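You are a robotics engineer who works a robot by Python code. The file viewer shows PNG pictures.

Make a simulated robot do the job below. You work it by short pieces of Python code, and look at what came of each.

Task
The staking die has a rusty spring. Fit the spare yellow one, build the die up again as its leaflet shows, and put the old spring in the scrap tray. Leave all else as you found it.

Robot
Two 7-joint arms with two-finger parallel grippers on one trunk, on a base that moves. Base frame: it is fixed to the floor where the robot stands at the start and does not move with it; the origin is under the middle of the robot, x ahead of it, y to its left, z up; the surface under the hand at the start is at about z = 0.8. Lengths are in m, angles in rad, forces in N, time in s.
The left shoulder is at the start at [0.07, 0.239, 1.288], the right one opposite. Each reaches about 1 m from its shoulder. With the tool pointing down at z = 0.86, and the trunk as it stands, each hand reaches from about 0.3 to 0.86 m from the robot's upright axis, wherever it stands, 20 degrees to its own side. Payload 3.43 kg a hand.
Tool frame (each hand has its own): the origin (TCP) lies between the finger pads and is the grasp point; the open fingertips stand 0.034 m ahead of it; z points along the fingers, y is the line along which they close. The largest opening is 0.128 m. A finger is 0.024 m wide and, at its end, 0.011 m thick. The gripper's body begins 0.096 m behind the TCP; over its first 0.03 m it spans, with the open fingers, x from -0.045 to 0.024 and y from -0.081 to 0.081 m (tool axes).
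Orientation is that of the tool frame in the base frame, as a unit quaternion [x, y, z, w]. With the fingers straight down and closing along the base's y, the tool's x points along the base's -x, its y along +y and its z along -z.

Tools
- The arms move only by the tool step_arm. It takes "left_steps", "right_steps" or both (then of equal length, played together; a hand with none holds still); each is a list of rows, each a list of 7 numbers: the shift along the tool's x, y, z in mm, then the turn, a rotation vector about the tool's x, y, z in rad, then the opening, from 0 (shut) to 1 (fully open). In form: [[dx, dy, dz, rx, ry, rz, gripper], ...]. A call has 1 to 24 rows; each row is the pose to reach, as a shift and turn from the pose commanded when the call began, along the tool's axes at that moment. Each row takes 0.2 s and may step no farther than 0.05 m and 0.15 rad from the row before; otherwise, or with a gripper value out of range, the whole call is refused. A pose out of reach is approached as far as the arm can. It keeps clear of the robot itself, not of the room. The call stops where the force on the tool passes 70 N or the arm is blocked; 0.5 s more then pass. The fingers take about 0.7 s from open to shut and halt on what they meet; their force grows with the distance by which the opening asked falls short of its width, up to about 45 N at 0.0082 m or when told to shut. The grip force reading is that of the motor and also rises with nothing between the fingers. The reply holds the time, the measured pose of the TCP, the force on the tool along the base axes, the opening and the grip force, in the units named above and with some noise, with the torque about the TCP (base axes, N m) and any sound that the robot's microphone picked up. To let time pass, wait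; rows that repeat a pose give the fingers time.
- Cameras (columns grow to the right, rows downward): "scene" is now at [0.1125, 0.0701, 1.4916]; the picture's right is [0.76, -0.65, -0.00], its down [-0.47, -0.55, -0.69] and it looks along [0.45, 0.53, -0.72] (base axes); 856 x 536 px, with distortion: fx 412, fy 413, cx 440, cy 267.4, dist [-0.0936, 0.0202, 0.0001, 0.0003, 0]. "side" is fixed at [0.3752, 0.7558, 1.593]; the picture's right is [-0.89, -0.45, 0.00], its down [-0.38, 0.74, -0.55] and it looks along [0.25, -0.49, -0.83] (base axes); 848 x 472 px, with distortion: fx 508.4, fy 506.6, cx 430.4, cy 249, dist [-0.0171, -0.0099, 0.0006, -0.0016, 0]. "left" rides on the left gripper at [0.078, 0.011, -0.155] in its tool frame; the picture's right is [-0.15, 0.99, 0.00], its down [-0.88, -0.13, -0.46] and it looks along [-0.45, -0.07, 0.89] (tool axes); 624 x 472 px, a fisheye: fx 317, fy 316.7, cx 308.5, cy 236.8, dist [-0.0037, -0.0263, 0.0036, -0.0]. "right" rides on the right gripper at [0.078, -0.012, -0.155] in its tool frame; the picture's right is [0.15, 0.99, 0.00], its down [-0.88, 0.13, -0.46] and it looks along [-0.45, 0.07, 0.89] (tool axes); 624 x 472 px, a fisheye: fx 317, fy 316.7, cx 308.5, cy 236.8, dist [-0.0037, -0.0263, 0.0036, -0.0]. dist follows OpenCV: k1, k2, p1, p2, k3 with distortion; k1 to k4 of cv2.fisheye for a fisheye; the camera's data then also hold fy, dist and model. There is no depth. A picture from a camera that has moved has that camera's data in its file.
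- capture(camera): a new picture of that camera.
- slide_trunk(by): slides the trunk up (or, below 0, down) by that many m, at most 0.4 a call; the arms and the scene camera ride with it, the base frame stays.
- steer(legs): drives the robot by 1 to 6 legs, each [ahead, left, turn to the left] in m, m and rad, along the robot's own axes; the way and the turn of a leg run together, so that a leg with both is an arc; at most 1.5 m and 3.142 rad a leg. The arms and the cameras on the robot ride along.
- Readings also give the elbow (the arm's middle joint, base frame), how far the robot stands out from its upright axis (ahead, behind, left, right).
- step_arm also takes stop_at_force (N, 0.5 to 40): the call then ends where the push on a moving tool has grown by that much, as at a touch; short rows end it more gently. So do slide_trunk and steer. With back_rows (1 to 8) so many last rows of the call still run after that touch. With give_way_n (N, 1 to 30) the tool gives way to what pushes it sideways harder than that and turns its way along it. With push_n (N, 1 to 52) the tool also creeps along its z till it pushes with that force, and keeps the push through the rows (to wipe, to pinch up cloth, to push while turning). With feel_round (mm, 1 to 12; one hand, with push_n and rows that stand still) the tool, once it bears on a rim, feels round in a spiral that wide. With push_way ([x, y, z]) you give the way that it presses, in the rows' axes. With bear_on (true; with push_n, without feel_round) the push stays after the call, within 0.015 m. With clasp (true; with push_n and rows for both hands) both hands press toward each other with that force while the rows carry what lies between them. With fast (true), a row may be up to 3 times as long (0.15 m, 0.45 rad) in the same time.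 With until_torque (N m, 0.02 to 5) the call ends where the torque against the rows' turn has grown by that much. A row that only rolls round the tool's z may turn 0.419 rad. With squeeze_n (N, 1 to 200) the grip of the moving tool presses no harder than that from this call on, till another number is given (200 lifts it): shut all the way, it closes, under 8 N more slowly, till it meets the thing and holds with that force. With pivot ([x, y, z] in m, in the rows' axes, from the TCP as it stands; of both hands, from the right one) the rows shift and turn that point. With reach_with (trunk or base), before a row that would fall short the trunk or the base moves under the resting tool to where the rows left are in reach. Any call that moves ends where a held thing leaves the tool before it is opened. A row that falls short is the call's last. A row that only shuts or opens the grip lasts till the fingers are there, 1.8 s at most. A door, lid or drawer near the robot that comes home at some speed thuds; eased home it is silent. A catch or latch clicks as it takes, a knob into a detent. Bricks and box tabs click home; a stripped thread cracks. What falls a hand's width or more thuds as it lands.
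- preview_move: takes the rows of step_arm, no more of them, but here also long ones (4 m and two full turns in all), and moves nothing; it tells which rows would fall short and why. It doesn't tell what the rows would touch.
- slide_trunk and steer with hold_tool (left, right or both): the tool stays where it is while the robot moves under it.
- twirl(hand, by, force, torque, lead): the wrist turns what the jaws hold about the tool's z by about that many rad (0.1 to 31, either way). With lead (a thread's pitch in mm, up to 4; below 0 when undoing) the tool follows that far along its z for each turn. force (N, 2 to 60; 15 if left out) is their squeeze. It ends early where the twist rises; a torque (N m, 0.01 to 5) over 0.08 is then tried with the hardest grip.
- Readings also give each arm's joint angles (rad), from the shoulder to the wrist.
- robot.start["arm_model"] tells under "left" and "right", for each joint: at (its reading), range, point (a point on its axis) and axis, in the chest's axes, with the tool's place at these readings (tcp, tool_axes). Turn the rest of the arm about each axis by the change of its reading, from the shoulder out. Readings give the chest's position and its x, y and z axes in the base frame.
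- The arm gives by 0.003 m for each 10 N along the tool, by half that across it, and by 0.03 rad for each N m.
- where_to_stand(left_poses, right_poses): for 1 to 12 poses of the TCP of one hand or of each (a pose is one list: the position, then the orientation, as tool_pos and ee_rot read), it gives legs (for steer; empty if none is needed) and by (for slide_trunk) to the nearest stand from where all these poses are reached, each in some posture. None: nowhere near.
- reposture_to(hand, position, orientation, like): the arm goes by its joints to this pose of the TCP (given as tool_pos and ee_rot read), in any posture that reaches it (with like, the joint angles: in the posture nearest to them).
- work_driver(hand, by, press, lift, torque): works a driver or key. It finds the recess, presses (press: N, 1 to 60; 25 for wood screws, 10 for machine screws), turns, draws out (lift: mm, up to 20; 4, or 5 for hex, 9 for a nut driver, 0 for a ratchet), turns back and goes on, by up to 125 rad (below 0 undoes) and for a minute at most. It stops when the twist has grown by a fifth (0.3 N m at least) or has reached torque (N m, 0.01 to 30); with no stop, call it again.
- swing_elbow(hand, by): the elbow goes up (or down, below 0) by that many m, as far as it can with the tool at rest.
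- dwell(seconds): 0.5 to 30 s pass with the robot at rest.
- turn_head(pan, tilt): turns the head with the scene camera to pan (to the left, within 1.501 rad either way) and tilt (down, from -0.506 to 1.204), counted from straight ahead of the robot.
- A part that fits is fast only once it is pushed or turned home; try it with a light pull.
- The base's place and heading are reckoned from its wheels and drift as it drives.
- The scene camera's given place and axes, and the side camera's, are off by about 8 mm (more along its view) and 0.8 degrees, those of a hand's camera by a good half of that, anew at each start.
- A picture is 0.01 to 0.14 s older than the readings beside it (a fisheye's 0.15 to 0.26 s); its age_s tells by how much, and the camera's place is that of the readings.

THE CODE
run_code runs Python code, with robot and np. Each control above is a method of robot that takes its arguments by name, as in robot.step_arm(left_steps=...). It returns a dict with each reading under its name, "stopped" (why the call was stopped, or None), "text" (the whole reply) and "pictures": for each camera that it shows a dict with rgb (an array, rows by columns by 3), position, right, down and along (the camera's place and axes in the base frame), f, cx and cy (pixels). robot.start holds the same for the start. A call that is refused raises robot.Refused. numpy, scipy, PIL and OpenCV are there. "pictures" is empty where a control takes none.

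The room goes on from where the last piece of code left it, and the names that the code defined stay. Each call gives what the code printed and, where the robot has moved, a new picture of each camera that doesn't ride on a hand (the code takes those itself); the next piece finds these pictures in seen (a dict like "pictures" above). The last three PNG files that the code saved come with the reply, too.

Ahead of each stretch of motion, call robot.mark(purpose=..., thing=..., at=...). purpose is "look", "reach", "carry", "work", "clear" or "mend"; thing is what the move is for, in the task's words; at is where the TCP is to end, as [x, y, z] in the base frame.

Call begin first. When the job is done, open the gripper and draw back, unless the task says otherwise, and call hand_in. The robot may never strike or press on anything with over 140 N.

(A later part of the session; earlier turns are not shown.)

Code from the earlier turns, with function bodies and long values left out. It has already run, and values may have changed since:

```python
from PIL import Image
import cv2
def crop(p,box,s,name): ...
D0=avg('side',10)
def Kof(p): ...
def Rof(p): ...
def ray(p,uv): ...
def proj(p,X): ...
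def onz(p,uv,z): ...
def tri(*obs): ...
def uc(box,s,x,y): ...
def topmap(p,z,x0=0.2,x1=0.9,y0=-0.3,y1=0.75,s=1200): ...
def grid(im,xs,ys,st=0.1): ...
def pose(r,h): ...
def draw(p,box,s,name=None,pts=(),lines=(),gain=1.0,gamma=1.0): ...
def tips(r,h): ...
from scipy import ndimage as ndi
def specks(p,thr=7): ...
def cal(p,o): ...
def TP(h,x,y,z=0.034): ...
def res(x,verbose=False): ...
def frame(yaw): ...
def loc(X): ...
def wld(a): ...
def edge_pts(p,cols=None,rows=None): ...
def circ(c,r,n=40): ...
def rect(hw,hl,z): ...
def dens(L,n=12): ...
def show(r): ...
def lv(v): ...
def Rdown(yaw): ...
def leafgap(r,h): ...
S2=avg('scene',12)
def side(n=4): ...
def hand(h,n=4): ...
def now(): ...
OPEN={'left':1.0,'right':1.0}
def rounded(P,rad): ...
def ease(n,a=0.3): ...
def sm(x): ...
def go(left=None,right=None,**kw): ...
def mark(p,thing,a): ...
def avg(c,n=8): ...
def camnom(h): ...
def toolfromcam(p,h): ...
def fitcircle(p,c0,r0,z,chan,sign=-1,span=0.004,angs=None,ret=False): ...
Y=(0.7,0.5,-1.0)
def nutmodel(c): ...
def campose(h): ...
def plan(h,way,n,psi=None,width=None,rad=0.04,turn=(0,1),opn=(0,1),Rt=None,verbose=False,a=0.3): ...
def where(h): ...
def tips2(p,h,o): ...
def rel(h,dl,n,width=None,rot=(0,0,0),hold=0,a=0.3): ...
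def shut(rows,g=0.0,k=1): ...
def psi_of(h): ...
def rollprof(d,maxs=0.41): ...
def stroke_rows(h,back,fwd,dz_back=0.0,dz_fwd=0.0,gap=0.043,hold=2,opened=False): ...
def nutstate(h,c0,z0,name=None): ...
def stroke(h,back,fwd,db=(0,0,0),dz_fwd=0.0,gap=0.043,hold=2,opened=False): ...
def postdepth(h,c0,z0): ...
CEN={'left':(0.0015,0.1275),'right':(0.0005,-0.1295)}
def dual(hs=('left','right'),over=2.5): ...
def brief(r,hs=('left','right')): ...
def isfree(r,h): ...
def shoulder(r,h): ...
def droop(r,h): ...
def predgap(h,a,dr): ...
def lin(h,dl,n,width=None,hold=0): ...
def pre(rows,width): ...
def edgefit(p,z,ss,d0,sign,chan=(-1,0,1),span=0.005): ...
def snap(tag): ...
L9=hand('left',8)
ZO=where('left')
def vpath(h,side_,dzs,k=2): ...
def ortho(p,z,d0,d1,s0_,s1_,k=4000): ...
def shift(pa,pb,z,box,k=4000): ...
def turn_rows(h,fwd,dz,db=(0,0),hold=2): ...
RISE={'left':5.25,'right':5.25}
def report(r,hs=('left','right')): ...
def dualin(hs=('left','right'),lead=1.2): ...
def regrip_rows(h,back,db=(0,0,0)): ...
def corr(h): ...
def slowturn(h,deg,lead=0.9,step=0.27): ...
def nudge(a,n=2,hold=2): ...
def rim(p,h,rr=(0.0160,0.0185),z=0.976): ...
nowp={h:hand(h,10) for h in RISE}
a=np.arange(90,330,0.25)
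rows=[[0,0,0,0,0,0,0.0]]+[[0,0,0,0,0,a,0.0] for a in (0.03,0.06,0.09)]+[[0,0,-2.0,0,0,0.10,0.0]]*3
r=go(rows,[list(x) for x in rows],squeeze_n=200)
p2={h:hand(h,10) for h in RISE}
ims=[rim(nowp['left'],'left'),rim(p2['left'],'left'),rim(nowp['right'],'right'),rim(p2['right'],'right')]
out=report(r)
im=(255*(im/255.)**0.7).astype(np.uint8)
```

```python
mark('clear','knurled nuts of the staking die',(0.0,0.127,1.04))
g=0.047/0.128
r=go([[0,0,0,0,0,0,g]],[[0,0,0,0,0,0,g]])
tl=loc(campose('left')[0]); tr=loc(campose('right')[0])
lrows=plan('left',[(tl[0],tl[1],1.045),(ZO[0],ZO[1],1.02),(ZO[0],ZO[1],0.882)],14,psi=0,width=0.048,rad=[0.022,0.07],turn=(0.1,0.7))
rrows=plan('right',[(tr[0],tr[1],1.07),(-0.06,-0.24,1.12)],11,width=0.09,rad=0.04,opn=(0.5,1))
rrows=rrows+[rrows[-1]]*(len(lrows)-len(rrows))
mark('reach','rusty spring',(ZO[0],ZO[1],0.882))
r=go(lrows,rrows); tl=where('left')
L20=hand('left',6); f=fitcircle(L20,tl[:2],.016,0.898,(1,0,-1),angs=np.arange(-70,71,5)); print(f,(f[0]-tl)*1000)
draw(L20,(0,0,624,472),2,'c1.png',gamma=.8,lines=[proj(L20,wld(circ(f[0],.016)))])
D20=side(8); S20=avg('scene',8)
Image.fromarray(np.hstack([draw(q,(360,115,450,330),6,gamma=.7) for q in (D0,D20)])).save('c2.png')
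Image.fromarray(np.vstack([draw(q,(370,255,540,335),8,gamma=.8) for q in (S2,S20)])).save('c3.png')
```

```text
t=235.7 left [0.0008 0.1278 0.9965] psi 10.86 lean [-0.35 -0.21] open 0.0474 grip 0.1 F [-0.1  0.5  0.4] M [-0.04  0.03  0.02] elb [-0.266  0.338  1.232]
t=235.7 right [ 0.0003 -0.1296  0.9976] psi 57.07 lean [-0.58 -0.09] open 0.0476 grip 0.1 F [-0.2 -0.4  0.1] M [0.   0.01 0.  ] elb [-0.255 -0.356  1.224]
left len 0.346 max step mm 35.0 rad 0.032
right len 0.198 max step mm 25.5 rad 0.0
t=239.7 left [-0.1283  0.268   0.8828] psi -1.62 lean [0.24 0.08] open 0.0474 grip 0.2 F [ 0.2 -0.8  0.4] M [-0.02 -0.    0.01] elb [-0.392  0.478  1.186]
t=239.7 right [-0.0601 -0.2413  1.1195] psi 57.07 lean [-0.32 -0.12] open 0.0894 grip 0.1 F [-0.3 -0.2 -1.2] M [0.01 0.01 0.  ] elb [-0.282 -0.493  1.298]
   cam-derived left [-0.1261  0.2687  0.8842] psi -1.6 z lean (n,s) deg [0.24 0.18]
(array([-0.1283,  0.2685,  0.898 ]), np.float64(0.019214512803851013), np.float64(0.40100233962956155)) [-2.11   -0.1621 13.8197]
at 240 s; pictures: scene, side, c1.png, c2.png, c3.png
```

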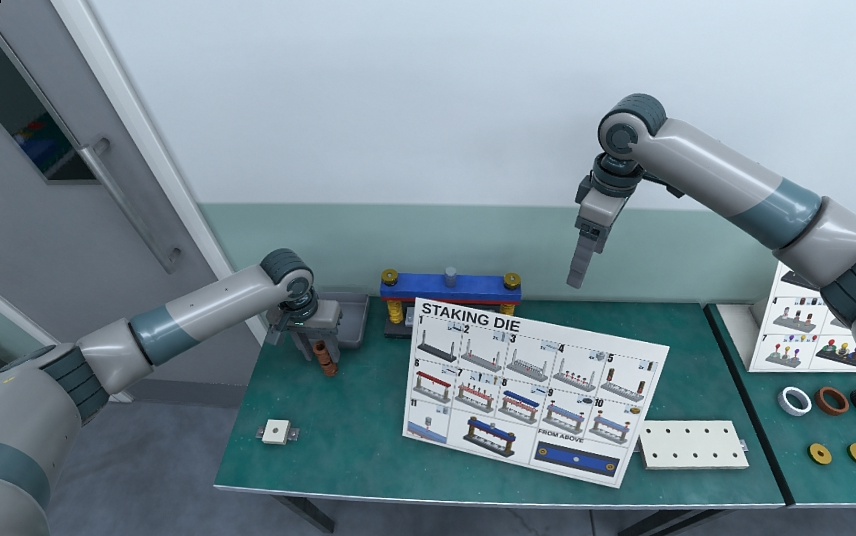

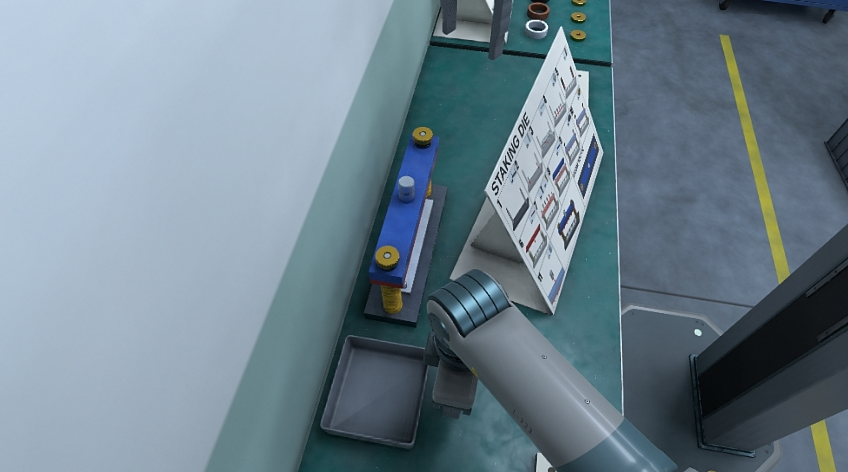

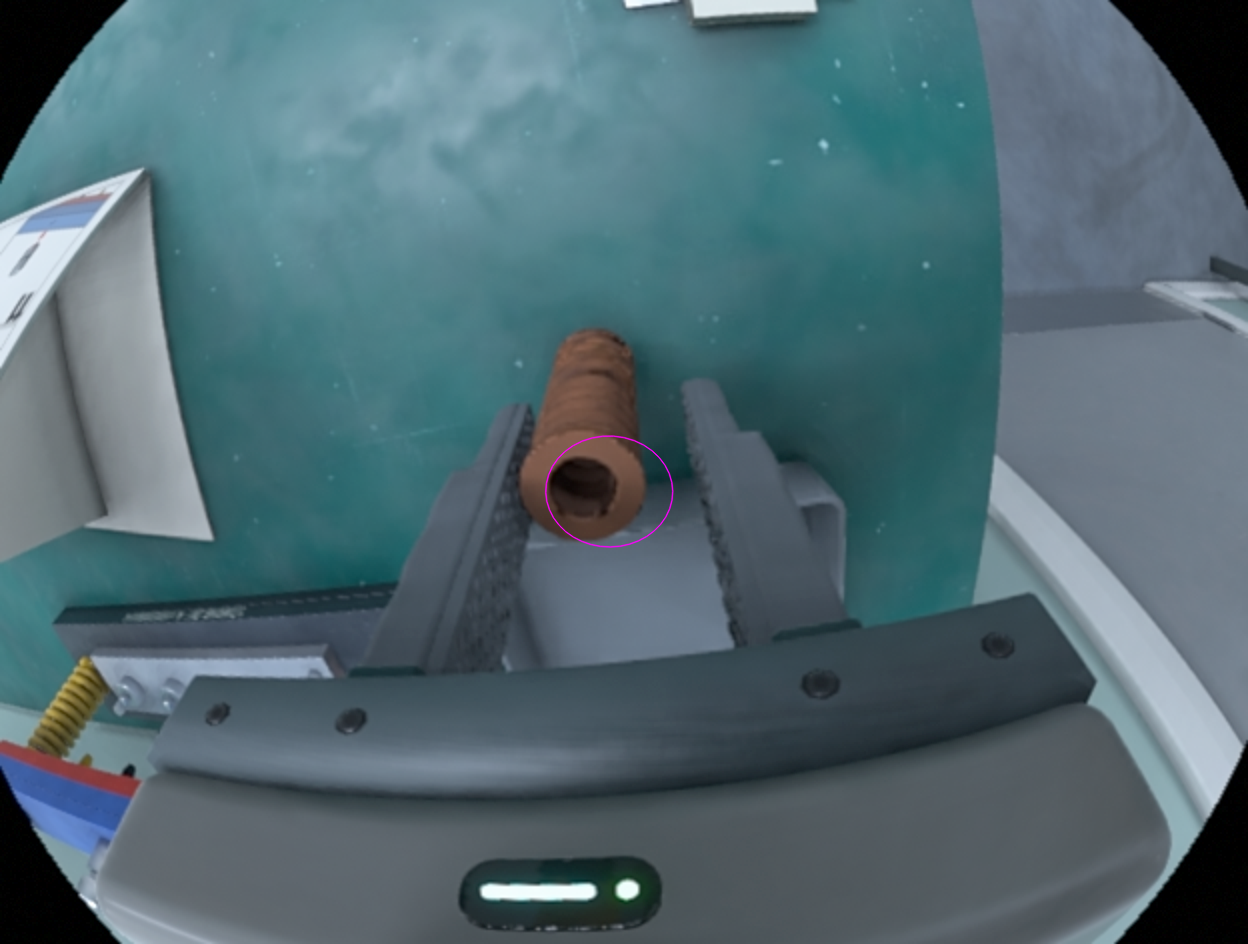

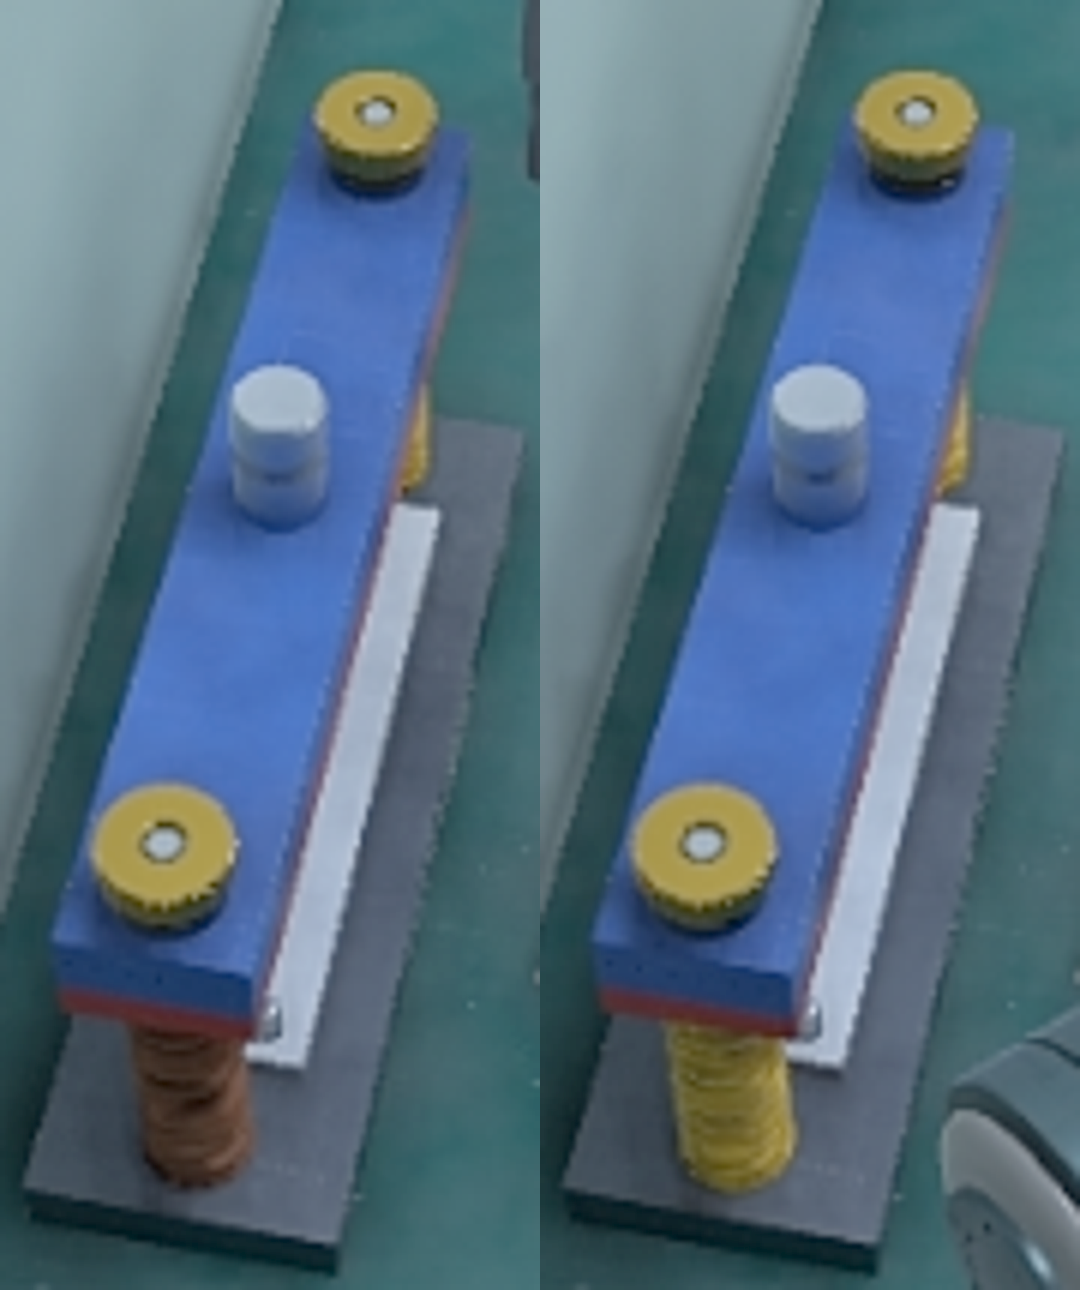

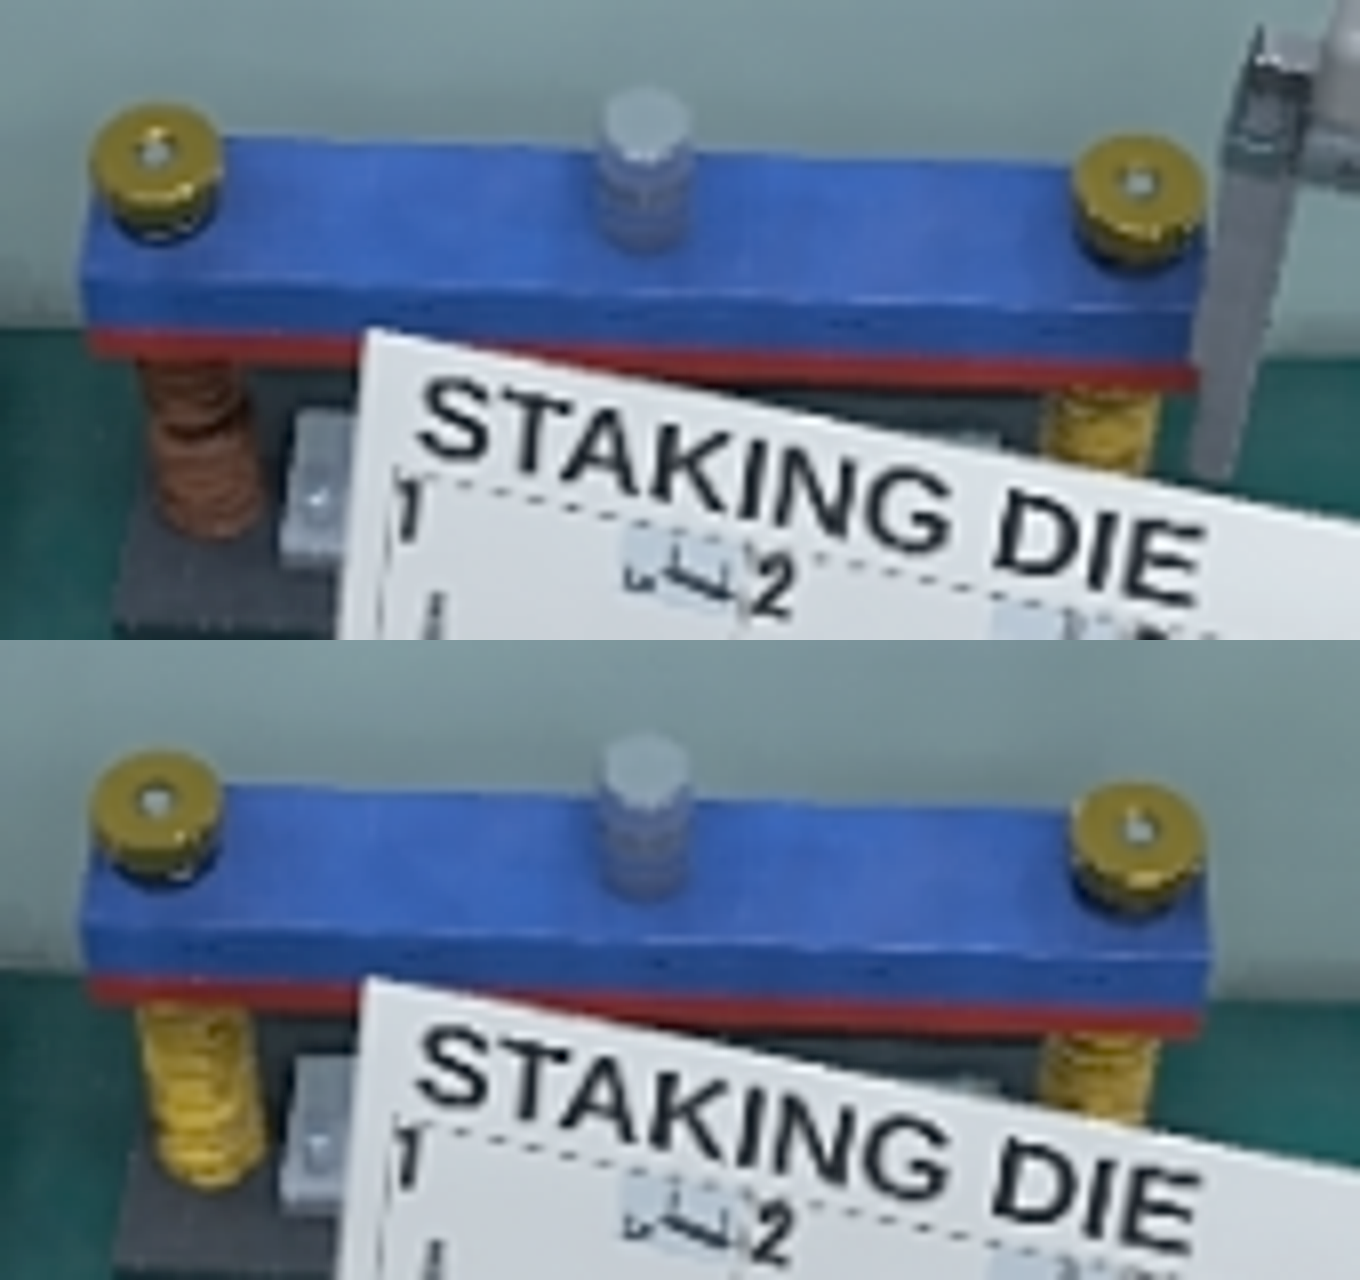

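```python
f=fitcircle(L20,(-0.1305,0.262),.016,0.898,(1,0,-1),angs=np.arange(-120,121,5)); print(f,(f[0]-tl)*1000)
assert abs(f[1]-0.016)<0.001
draw(L20,(0,300,110,450),7,'c2.png',gamma=.7)
tray=np.mean([loc(onz(L9,uv,0.839)) for uv in ((378,78),(517,78),(514,205),(391,220))],0); print('tray',tray)
rows=plan('left',[(f[0][0],f[0][1],0.882)],2,psi=0,width=0.043)
r=go(shut(rows,k=2),None,squeeze_n=22); tl=where('left'); GZ=tl[2]-0.7996
mark('carry','rusty spring to the scrap tray',(tray[0],tray[1],0.803+GZ))
rows=plan('left',[(tl[0],tl[1],0.868+GZ),(tray[0],tray[1],0.868+GZ),(tray[0],tray[1],0.814+GZ)],11,psi=0,rad=0.03)
r=go(rows,None); where('left')
r=go(lin('left',(0,0,-0.018),6),None,stop_at_force=3.5); tl=where('left'); print('bottom',tl[2]-GZ)
draw(hand('left'),(0,0,624,472),2,'c1.png',gamma=.8)
```

```text
(array([-0.1311,  0.2622,  0.898 ]), np.float64(0.015898998743433437), np.float64(0.061383997501954224)) [-5.003  -6.4722 13.8197]
tray [-0.0107  0.2771  0.839 ]
left len 0.008 max step mm 4.2 rad 0.014
t=241.5 left [-0.133   0.2608  0.8832] psi -0.0 lean [0.02 0.11] open 0.0317 grip 22.4 F [0.  0.8 0.1] M [-0.02 -0.03 -0.02] elb [-0.39   0.477  1.183]
   cam-derived left [-0.131   0.2617  0.8832] psi -0.12 z lean (n,s) deg [0.04 0.01]
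left len 0.221 max step mm 28.5 rad 0.0
t=244.2 left [-0.0138  0.2746  0.896 ] psi 0.34 lean [-0.21  0.14] open 0.0317 grip 22.2 F [ 0.2 -0.5 -2.2] M [0.   0.   0.02] elb [-0.321  0.414  1.201]
   cam-derived left [-0.0127  0.2764  0.8967] psi 0.35 z lean (n,s) deg [-0.18  0.09]
STOPPED: stopped in row 5 (left hand): the force on the tool changed by as much as was asked; the commanded pose now lies on the row's line, as far along as the tool got
  > stopped in row 5 (left hand): the force on the tool changed by as much as was asked; the commanded pose now lies on the row's line, as far along as the tool got
t=245.8 left [-0.0122  0.2744  0.8868] psi 0.45 lean [-0.36 -0.07] open 0.0317 grip 22.0 F [-0.9  0.5 -1.8] M [-0.01  0.01  0.02] elb [-0.318  0.408  1.198]
   cam-derived left [-0.0107  0.2756  0.8872] psi 0.45 z lean (n,s) deg [-0.27 -0.03]
bottom 0.8035915114097839
at 246 s; pictures: scene, side, c2.png, c1.png
```

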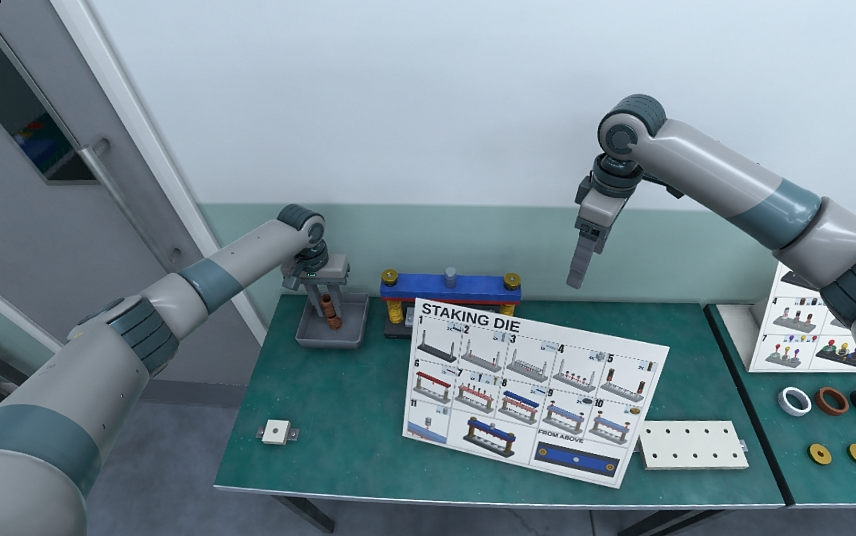

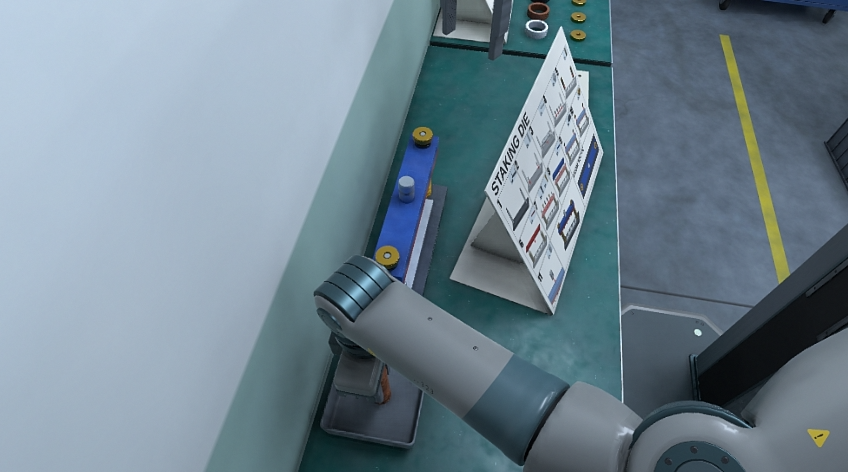

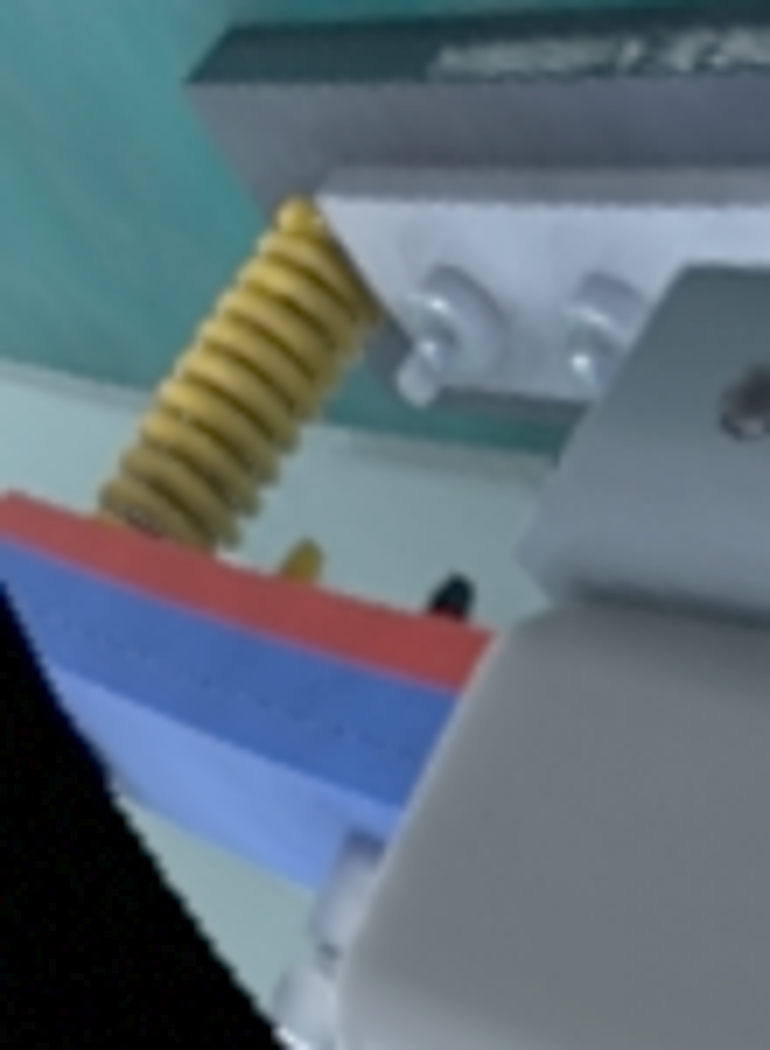

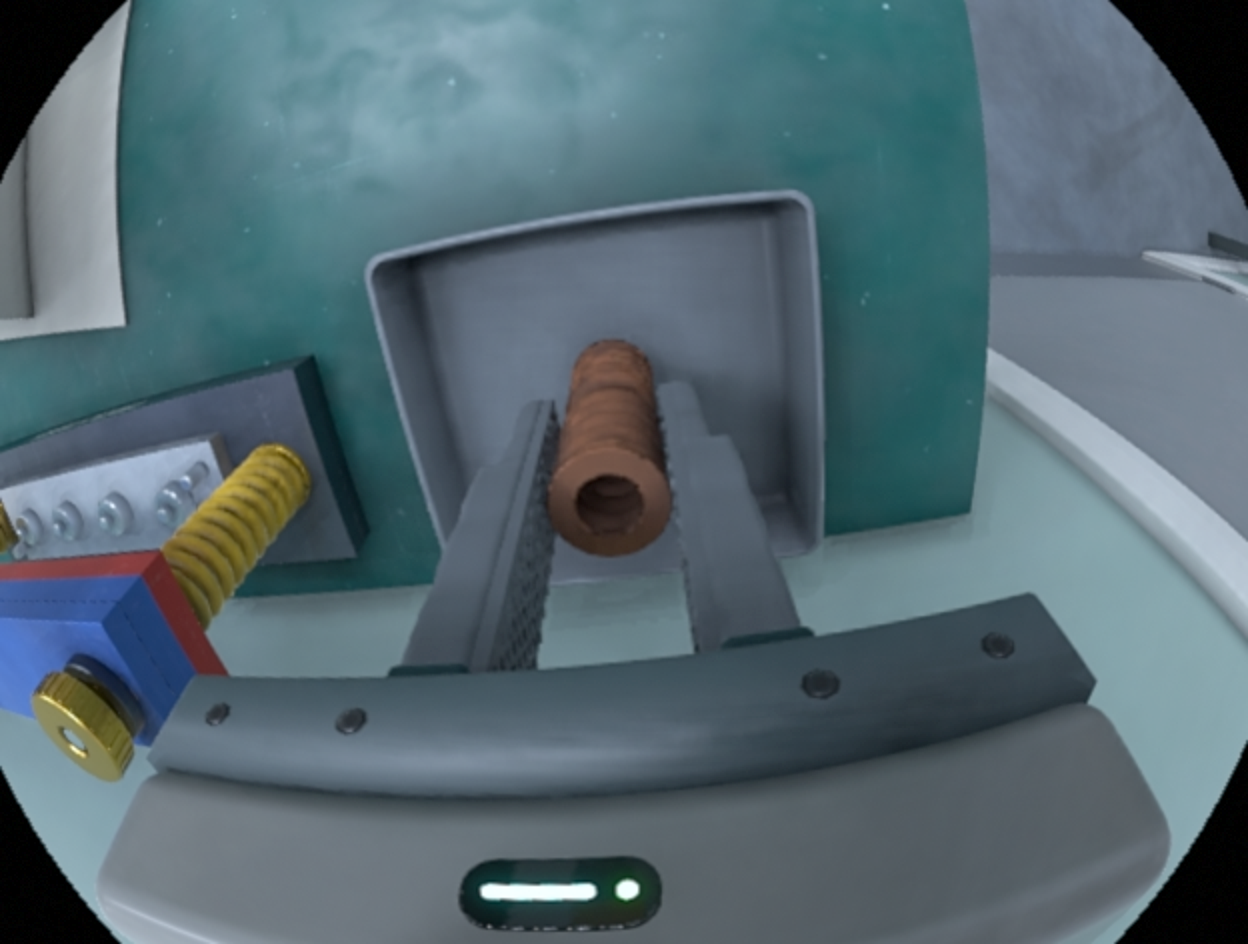

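```python
mark('clear','rusty spring in the scrap tray',(-0.17,0.27,1.02))
OPEN['left']=0.052/0.128
rows=plan('left',[(tl[0],tl[1],0.985),(-0.17,0.27,1.02)],10,psi=0,width=0.10,rad=0.04,opn=(0.2,1))
r=go([[0,0,0.5,0,0,0,0.052/0.128]]*2+rows,None); brief(r)
Df=side(8); Sf=avg('scene',8); Lf=hand('left',6); Rf=hand('right',6)
Image.fromarray(np.hstack([draw(q,(300,20,620,472),2.6,gamma=.8) for q in (D0,Df)])).save('c1.png')
draw(Sf,(270,250,550,370),5.5,'c2.png',gamma=.8)
Image.fromarray(np.hstack([Lf['rgb'],Rf['rgb']])).save('c3.png')
```

```text
left len 0.249 max step mm 35.3 rad 0.001
t=249.5 left [-0.1734  0.2723  1.0204] psi -0.0 lean [ 0.21 -0.15] open 0.1002 grip 0.1 F [ 1.2 -0.3  0.3] M [0.   0.01 0.  ] elb [-0.401  0.524  1.239]
t=249.5 left [-0.1734  0.2723  1.0204] psi -0.0 lean [ 0.21 -0.15] open 0.1002 grip 0.1 F [ 1.2 -0.3  0.3] M [0.   0.01 0.  ] elb [-0.401  0.524  1.239]
t=249.5 right [-0.061  -0.2406  1.1207] psi 57.16 lean [-0.32 -0.12] open 0.0894 grip 0.1 F [ 1.   0.1 -0.3] M [0.01 0.01 0.  ] elb [-0.285 -0.494  1.3  ]
at 250 s; pictures: scene, side, c1.png, c2.png, c3.png
```

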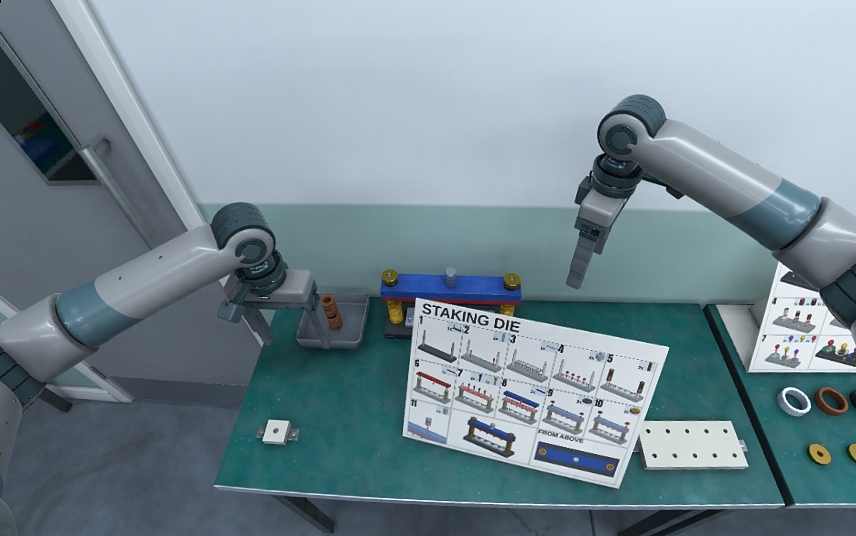

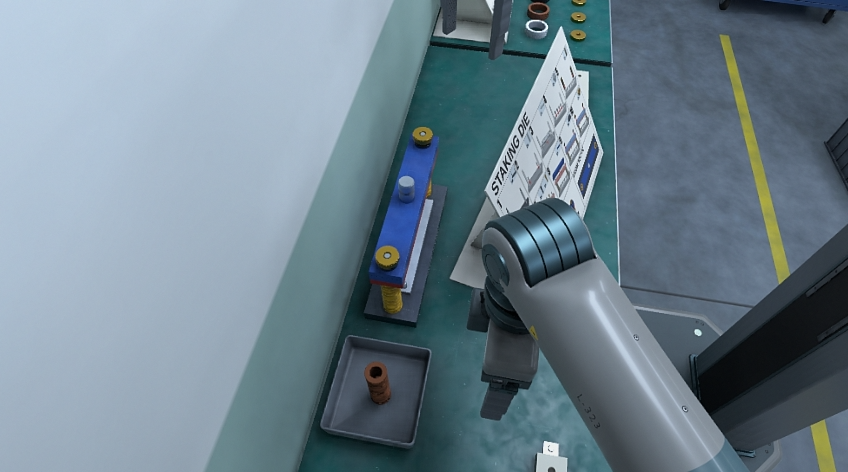

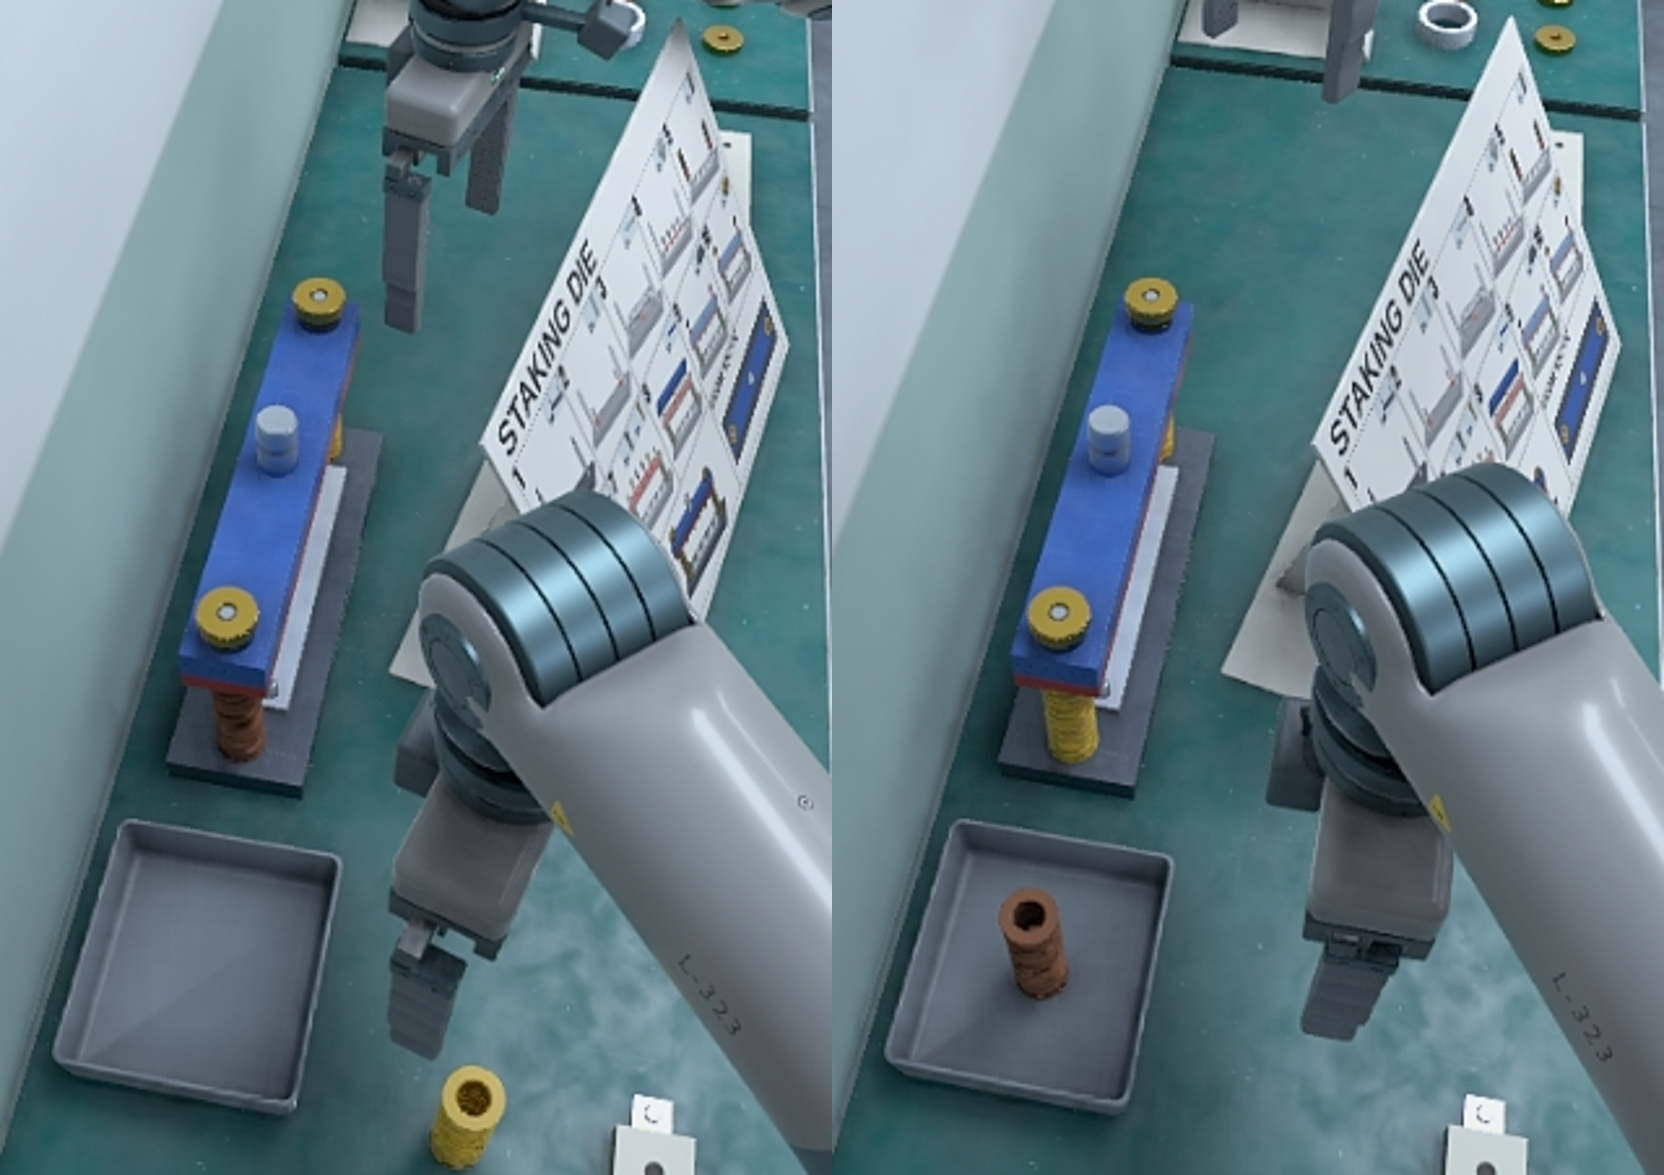

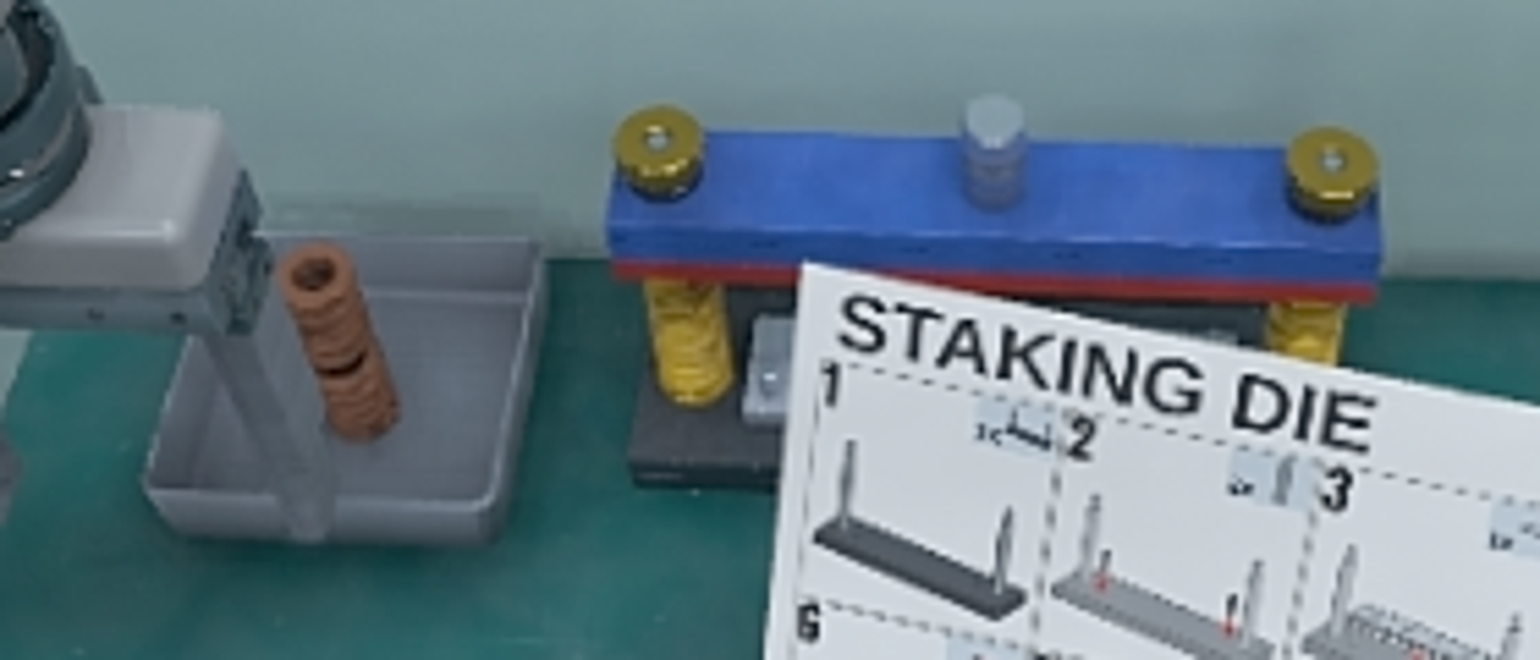

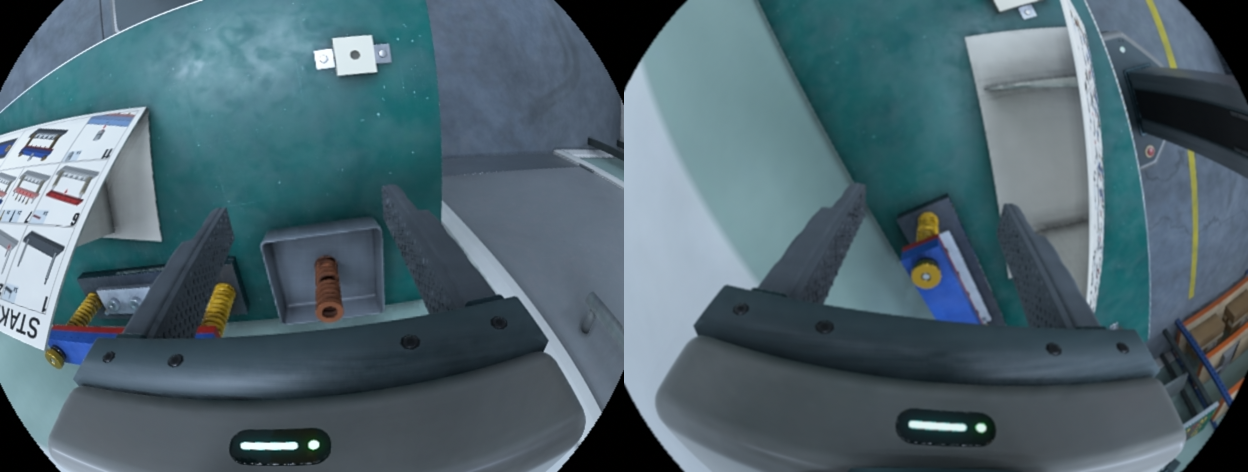

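Request:
hand_in()

```text
Handed in.
```

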